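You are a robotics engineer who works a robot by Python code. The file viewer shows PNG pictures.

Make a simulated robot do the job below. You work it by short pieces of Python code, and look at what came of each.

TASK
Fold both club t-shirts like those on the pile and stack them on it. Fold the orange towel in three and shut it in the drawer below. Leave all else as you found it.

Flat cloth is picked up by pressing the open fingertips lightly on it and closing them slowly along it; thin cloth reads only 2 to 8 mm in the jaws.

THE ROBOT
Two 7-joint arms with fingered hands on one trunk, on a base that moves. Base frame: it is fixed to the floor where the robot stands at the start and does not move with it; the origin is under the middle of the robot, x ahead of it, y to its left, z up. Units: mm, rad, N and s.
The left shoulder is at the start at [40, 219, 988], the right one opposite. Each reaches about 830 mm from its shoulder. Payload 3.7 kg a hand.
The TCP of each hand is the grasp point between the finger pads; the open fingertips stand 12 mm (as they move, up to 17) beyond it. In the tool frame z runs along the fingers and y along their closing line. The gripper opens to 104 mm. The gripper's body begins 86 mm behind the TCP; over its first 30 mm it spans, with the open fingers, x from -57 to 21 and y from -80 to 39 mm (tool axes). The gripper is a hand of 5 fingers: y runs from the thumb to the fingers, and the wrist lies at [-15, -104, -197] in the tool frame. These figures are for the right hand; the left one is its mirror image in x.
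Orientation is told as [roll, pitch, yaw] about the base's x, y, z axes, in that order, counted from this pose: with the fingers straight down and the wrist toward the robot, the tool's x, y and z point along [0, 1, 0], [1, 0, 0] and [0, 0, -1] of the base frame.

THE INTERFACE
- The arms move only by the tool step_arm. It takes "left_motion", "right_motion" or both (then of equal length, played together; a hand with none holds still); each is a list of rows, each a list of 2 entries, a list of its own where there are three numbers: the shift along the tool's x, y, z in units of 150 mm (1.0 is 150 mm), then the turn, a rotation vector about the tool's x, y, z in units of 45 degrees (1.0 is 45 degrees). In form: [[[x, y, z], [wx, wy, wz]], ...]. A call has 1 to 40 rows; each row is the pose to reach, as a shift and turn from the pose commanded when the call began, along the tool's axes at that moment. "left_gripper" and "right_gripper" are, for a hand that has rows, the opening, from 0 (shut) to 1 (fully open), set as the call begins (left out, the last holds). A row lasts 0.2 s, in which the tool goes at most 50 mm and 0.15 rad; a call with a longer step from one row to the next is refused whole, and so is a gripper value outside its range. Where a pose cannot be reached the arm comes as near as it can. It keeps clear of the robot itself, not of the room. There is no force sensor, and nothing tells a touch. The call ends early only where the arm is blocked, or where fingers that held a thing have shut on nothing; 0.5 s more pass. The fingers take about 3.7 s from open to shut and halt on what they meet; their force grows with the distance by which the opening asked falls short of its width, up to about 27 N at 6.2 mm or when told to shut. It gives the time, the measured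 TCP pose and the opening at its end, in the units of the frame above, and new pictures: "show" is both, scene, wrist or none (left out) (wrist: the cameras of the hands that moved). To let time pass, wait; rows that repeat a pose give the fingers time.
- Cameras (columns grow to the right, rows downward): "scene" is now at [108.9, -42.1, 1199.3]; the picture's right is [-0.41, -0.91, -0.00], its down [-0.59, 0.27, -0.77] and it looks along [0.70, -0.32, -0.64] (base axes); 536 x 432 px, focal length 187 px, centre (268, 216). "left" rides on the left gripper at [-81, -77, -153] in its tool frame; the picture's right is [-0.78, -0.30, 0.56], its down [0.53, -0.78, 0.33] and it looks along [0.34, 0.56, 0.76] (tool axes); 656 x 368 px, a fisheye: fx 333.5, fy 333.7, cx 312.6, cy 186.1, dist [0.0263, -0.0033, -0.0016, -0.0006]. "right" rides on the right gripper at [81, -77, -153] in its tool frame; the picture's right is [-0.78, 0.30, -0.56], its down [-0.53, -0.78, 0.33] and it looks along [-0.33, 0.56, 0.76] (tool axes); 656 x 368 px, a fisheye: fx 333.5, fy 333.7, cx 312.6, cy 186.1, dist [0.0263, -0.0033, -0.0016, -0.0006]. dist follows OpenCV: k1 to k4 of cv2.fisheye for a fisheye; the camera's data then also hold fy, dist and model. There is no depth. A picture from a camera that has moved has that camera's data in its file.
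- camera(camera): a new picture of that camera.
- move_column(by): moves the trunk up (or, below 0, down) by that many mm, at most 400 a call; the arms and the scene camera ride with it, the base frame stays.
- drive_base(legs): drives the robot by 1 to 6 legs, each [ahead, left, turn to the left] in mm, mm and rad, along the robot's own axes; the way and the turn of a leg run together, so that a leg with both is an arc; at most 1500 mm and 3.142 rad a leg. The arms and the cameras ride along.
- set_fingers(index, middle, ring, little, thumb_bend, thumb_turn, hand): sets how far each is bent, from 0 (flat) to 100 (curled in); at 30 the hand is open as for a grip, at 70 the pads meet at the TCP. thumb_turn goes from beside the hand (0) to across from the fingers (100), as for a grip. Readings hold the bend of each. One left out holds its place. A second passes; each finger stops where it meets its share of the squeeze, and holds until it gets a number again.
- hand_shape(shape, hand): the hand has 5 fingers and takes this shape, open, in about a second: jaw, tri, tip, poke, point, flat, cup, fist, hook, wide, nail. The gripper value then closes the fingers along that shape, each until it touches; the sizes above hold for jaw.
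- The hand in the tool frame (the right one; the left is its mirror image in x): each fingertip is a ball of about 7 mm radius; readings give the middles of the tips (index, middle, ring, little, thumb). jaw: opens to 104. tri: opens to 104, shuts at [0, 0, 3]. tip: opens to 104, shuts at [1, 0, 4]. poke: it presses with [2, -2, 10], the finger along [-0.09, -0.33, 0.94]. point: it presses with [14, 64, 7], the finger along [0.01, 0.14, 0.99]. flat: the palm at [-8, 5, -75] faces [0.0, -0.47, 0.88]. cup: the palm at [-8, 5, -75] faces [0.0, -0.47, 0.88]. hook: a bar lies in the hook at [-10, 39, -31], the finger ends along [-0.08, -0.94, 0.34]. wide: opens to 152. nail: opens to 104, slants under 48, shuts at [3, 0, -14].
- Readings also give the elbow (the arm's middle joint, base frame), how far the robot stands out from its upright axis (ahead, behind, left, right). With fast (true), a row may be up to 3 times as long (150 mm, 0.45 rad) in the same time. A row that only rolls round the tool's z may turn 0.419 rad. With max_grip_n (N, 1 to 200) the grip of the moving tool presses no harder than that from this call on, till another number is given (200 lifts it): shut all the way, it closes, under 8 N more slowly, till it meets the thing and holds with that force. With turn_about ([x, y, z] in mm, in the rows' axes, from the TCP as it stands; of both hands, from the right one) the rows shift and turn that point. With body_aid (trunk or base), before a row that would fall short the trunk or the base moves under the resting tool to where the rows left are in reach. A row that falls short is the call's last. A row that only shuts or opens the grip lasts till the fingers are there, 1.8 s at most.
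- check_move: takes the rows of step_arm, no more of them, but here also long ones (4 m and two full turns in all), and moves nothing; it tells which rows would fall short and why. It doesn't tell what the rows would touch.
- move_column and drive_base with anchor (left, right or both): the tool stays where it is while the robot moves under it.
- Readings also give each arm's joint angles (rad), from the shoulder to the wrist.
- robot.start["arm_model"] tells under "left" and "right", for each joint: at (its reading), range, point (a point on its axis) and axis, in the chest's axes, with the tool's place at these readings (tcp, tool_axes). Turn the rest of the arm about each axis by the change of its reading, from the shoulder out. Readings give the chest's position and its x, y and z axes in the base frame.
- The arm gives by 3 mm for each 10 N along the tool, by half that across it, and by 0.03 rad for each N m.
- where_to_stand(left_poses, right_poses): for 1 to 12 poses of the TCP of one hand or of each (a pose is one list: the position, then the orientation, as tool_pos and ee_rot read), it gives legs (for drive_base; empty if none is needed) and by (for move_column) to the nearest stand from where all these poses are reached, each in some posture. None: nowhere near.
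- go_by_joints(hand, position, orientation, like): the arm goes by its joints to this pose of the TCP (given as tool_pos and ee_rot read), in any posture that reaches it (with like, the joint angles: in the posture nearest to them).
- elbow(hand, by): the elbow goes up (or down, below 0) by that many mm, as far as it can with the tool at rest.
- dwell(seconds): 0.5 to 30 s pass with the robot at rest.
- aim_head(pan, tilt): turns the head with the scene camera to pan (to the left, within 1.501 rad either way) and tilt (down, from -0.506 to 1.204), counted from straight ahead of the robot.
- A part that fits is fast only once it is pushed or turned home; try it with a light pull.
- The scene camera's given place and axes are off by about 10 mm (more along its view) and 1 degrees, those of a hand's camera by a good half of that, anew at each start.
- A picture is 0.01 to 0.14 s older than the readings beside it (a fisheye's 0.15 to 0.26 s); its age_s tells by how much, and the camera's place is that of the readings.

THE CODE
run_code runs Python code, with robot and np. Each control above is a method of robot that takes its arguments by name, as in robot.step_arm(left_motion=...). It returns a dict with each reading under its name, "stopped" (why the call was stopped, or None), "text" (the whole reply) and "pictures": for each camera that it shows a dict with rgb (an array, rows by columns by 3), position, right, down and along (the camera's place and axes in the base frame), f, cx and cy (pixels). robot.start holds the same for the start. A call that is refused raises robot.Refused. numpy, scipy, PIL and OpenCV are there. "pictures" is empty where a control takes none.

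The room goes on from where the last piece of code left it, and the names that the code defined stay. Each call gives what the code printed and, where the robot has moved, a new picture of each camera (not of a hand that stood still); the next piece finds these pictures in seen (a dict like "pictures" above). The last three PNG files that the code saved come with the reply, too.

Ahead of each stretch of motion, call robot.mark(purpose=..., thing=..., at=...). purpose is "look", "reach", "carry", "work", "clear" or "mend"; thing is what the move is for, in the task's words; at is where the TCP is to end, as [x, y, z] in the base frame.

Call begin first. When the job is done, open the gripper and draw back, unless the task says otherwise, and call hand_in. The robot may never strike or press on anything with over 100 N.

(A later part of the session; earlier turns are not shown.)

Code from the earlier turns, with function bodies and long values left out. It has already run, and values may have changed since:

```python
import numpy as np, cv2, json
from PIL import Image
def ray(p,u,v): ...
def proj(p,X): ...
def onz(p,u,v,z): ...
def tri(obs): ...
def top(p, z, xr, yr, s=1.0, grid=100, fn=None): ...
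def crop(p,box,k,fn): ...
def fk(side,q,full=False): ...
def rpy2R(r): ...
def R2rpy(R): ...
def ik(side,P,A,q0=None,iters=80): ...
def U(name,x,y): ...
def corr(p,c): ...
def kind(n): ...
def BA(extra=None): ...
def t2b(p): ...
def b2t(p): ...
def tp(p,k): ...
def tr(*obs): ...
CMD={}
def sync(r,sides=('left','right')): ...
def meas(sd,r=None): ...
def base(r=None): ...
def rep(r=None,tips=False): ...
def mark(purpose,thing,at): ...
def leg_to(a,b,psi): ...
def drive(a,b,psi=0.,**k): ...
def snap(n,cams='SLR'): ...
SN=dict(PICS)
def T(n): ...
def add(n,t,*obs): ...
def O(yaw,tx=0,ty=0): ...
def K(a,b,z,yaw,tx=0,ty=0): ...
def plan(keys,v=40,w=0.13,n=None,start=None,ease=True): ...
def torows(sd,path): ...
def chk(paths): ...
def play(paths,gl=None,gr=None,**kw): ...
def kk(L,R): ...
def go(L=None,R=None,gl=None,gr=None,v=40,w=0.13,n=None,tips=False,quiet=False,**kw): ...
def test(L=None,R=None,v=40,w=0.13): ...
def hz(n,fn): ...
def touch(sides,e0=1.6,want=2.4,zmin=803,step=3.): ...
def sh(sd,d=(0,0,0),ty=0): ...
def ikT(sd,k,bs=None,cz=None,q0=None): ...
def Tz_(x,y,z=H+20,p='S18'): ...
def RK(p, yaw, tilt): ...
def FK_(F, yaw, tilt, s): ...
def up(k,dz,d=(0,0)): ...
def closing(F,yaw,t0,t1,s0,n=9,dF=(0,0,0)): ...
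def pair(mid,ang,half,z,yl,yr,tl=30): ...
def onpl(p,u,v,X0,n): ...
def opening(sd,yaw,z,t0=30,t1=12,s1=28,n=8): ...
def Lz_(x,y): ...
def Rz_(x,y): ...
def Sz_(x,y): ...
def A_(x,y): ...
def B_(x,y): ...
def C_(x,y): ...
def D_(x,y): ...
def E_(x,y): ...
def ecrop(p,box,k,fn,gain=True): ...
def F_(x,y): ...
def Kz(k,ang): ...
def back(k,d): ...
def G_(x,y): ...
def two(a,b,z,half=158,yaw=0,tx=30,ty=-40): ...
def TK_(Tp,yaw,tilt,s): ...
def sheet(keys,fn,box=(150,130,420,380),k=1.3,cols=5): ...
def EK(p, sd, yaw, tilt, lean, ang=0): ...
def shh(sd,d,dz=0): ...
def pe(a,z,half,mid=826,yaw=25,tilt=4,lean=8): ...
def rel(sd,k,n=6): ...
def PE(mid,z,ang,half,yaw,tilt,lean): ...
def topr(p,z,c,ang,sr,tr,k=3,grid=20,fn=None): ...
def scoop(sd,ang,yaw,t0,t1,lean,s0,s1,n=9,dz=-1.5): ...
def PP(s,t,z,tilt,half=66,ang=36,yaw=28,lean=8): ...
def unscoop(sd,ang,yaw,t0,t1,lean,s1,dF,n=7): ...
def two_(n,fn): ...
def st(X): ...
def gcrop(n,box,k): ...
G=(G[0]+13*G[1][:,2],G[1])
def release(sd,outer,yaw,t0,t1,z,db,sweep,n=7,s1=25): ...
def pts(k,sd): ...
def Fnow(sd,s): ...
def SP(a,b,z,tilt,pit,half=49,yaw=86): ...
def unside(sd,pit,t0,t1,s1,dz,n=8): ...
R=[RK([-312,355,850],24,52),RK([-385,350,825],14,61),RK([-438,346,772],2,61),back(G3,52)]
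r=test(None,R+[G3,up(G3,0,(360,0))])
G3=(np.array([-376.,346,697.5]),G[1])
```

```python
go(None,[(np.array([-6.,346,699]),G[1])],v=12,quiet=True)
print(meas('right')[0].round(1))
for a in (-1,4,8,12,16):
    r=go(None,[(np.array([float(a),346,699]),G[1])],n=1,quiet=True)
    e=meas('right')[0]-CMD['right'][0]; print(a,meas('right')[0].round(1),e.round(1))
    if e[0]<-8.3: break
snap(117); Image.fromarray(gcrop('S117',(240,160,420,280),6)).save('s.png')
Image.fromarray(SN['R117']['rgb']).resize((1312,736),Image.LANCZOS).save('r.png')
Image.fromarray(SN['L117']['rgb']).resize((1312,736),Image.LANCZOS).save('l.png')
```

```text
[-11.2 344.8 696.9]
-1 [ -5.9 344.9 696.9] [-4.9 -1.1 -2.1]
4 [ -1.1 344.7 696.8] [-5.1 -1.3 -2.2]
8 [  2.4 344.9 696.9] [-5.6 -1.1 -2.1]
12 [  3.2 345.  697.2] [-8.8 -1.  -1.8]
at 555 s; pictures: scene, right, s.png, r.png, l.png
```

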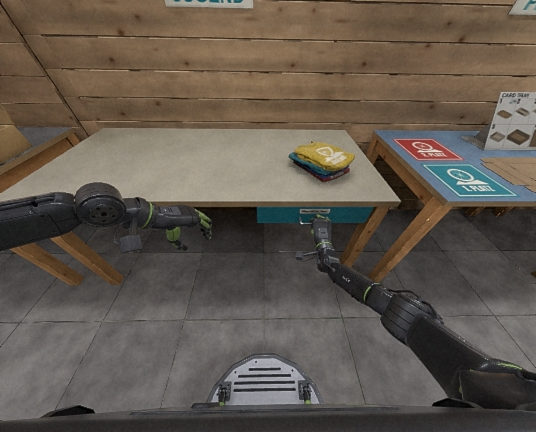

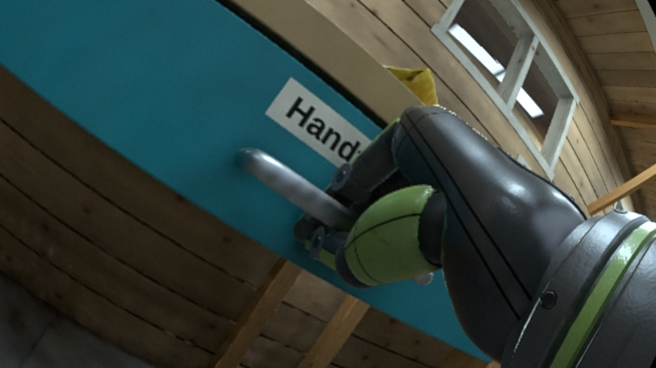

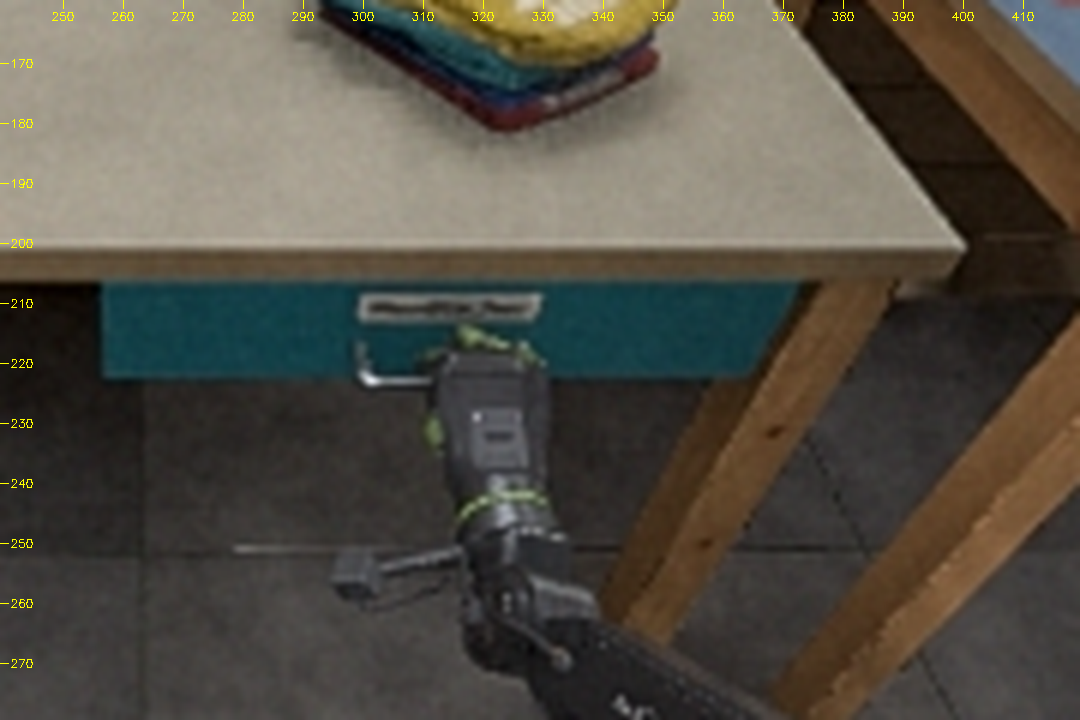

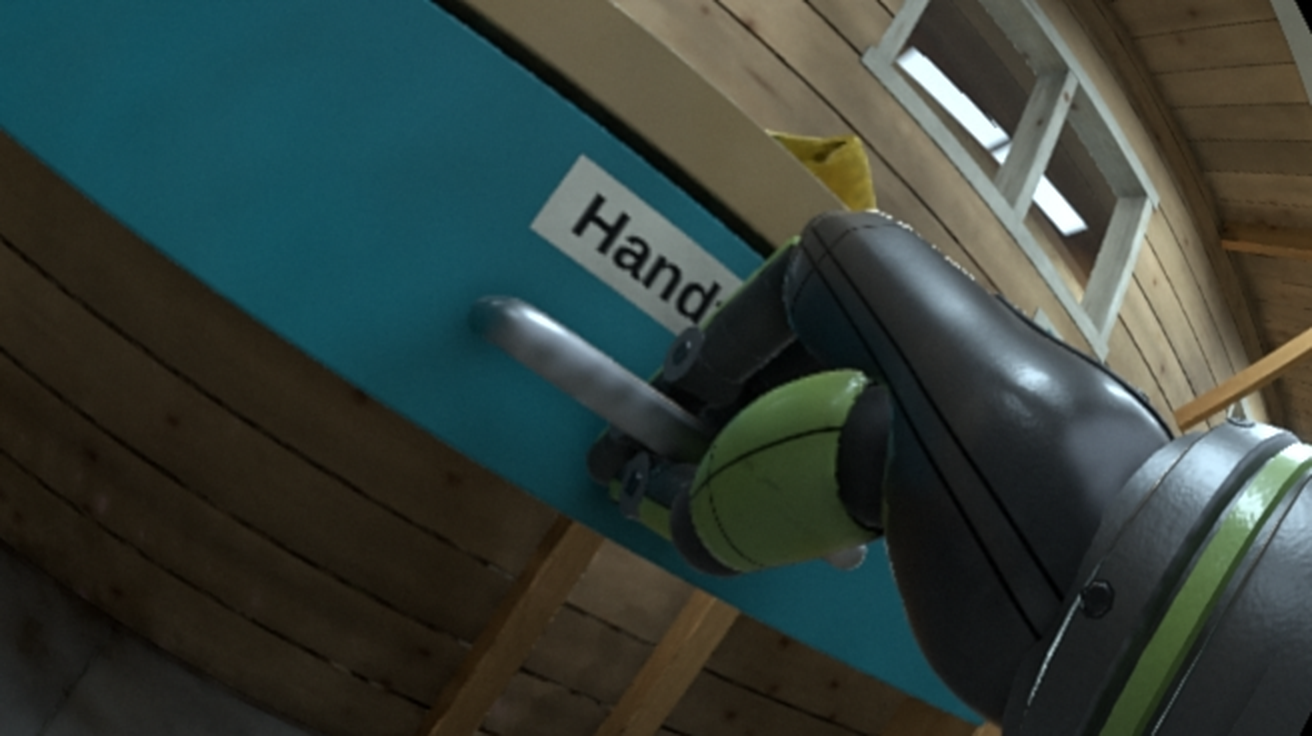

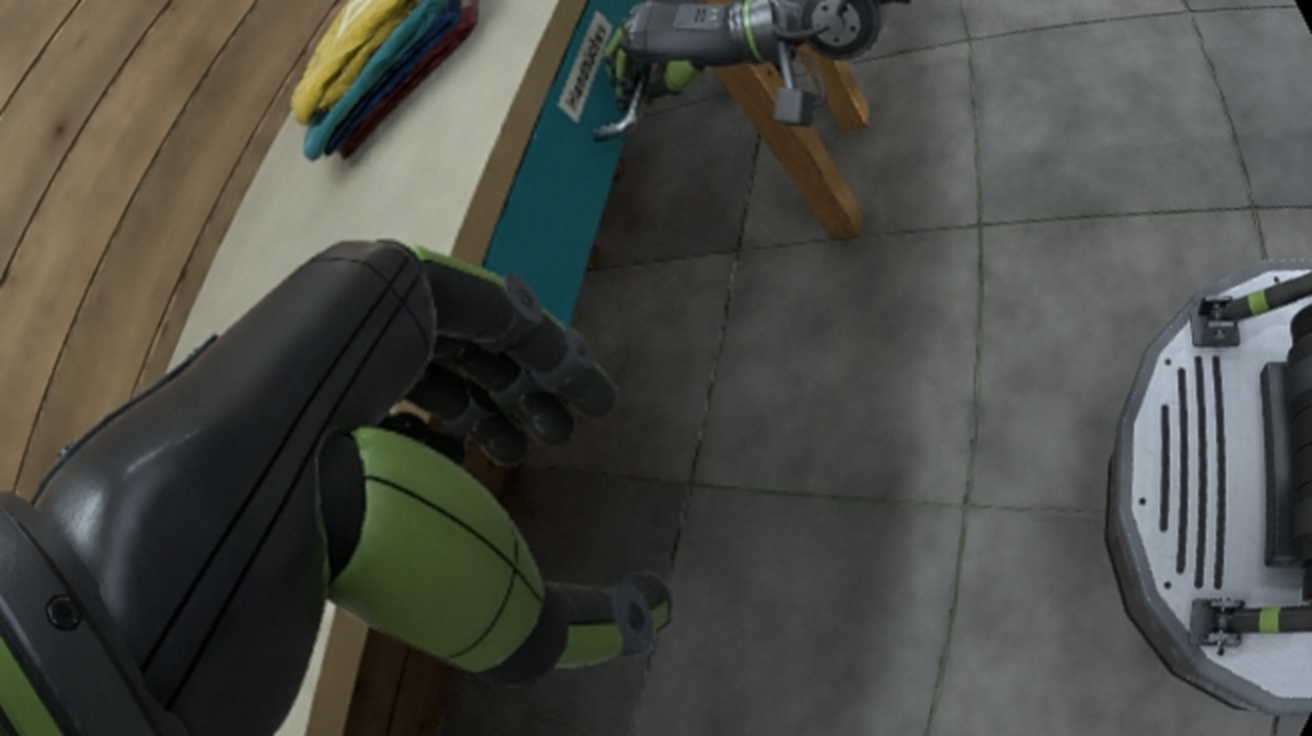

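```python
G4=(np.array([-11.,345.5,698]),G[1])
R=[back(G4,55),RK([-150,335,765],5,55),RK([-235,325,790],14,46)]
r=test(None,[G4]+R); assert 'every row' in r['text']
mark('clear','drawer',R[-1][0])
go(None,[(np.array([-7.,345.5,698]),G[1]),G4],gr=0.34,n=6,tips=True)
go(None,R[:1],v=20,quiet=True)
snap(118,'R')
go(None,R[1:],gr=0.6,v=36)
snap(119)
Image.fromarray(np.hstack([gcrop('R118',(60,0,420,330),2),gcrop('R89',(60,0,420,330),2)])).save('r.png')
Image.fromarray(gcrop('S119',(240,120,420,260),6)).save('s.png')
print('bar corner',tri([(T('S119'),299.8,222.6),(T('L117'),315,64)]))
```

```text
every row is in reach
right fingertips at the last pose, as now bent (base frame): [[482.0, -255.0, 787.0], [481.0, -273.0, 788.0], [476.0, -288.0, 788.0], [476.0, -303.0, 803.0], [479.0, -264.0, 787.0]]
t 556.9 stopped None base [-669.027  561.671   -0.002] chest z 1105.7
  left [-252.3  751.3  884.3] [  0.3  -4.9 -55.4] err [0.3 0.1 0. ] w 48.1 q [ 1.78  1.21 -1.93  2.12  1.61 -0.66 -0.1 ] elb [-504. 1071. 1126.]
     tips [[-6.4, 30.8, 4.1], [11.3, 31.0, 3.8], [27.1, 32.7, -0.5], [41.3, 33.6, -11.9], [-0.6, -31.9, 3.2]] [52.0, 52.0, 51.0, 52.0, 51.0, 100.0]
  right [-14.2 344.4 695.9] [ -0.1 -60.3   0.1] err [-3.2 -1.1 -2.1] w 40.3 q [ 0.55  0.4  -1.02  0.91 -1.69 -0.76  2.57] elb [-468.  235.  858.]
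     tips [[5.9, 30.6, 4.3], [-10.5, 30.5, 4.2], [-26.9, 25.9, 0.4], [-42.4, 27.2, -12.4], [0.8, -26.4, 2.4]] [52.0, 51.0, 56.0, 57.0, 57.0, 100.0]
t 561.1 stopped None base [-669.027  561.671   -0.002] chest z 1105.1
  left [-252.2  750.4  884.4] [  0.3  -4.9 -55.4] err [ 0.4 -0.8  0.1] w 48.1 q [ 1.78  1.21 -1.93  2.12  1.61 -0.66 -0.1 ] elb [-504. 1071. 1125.]
  right [-234.9  324.1  790.8] [  0.  -45.8  13.9] err [ 0.1 -0.9  0.8] w 63.7 q [ 0.03  1.18 -0.83  2.14 -1.07 -0.68  1.99] elb [-617.   56.  971.]
bar corner (array([-24.6, 404.3, 702.4]), [0.7, 0.7])
at 561 s; pictures: scene, right, r.png, s.png
```

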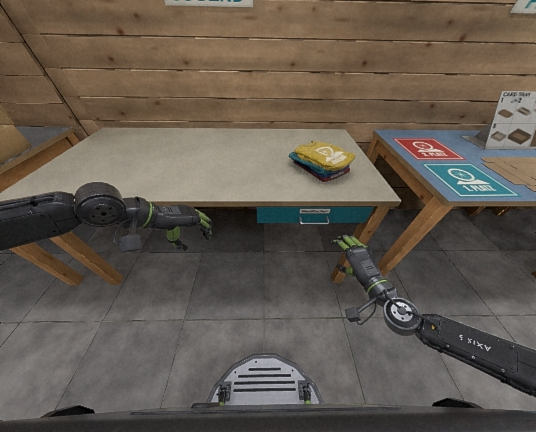

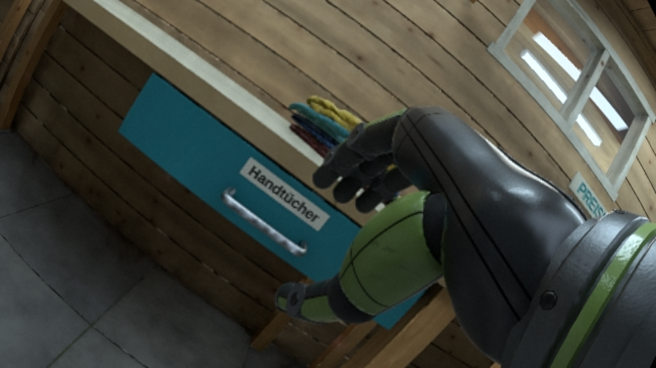

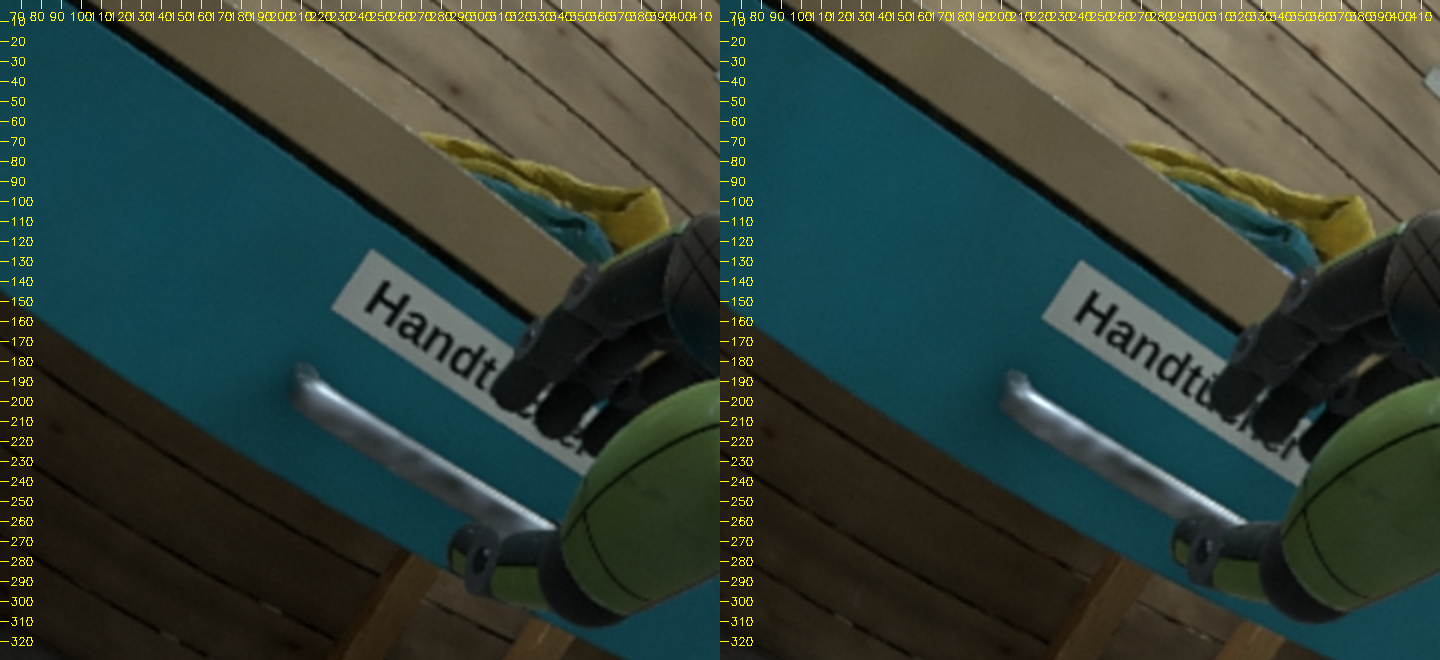

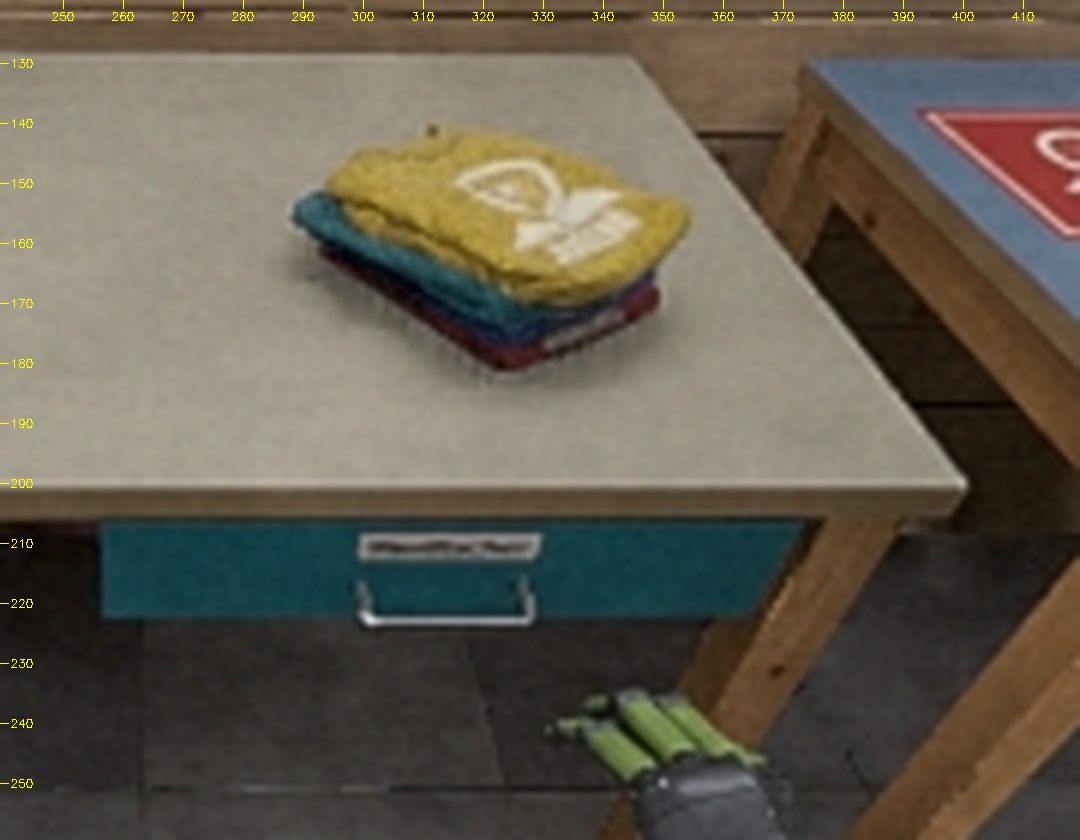

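Request:
hand_in()

```text
Handed in.
```

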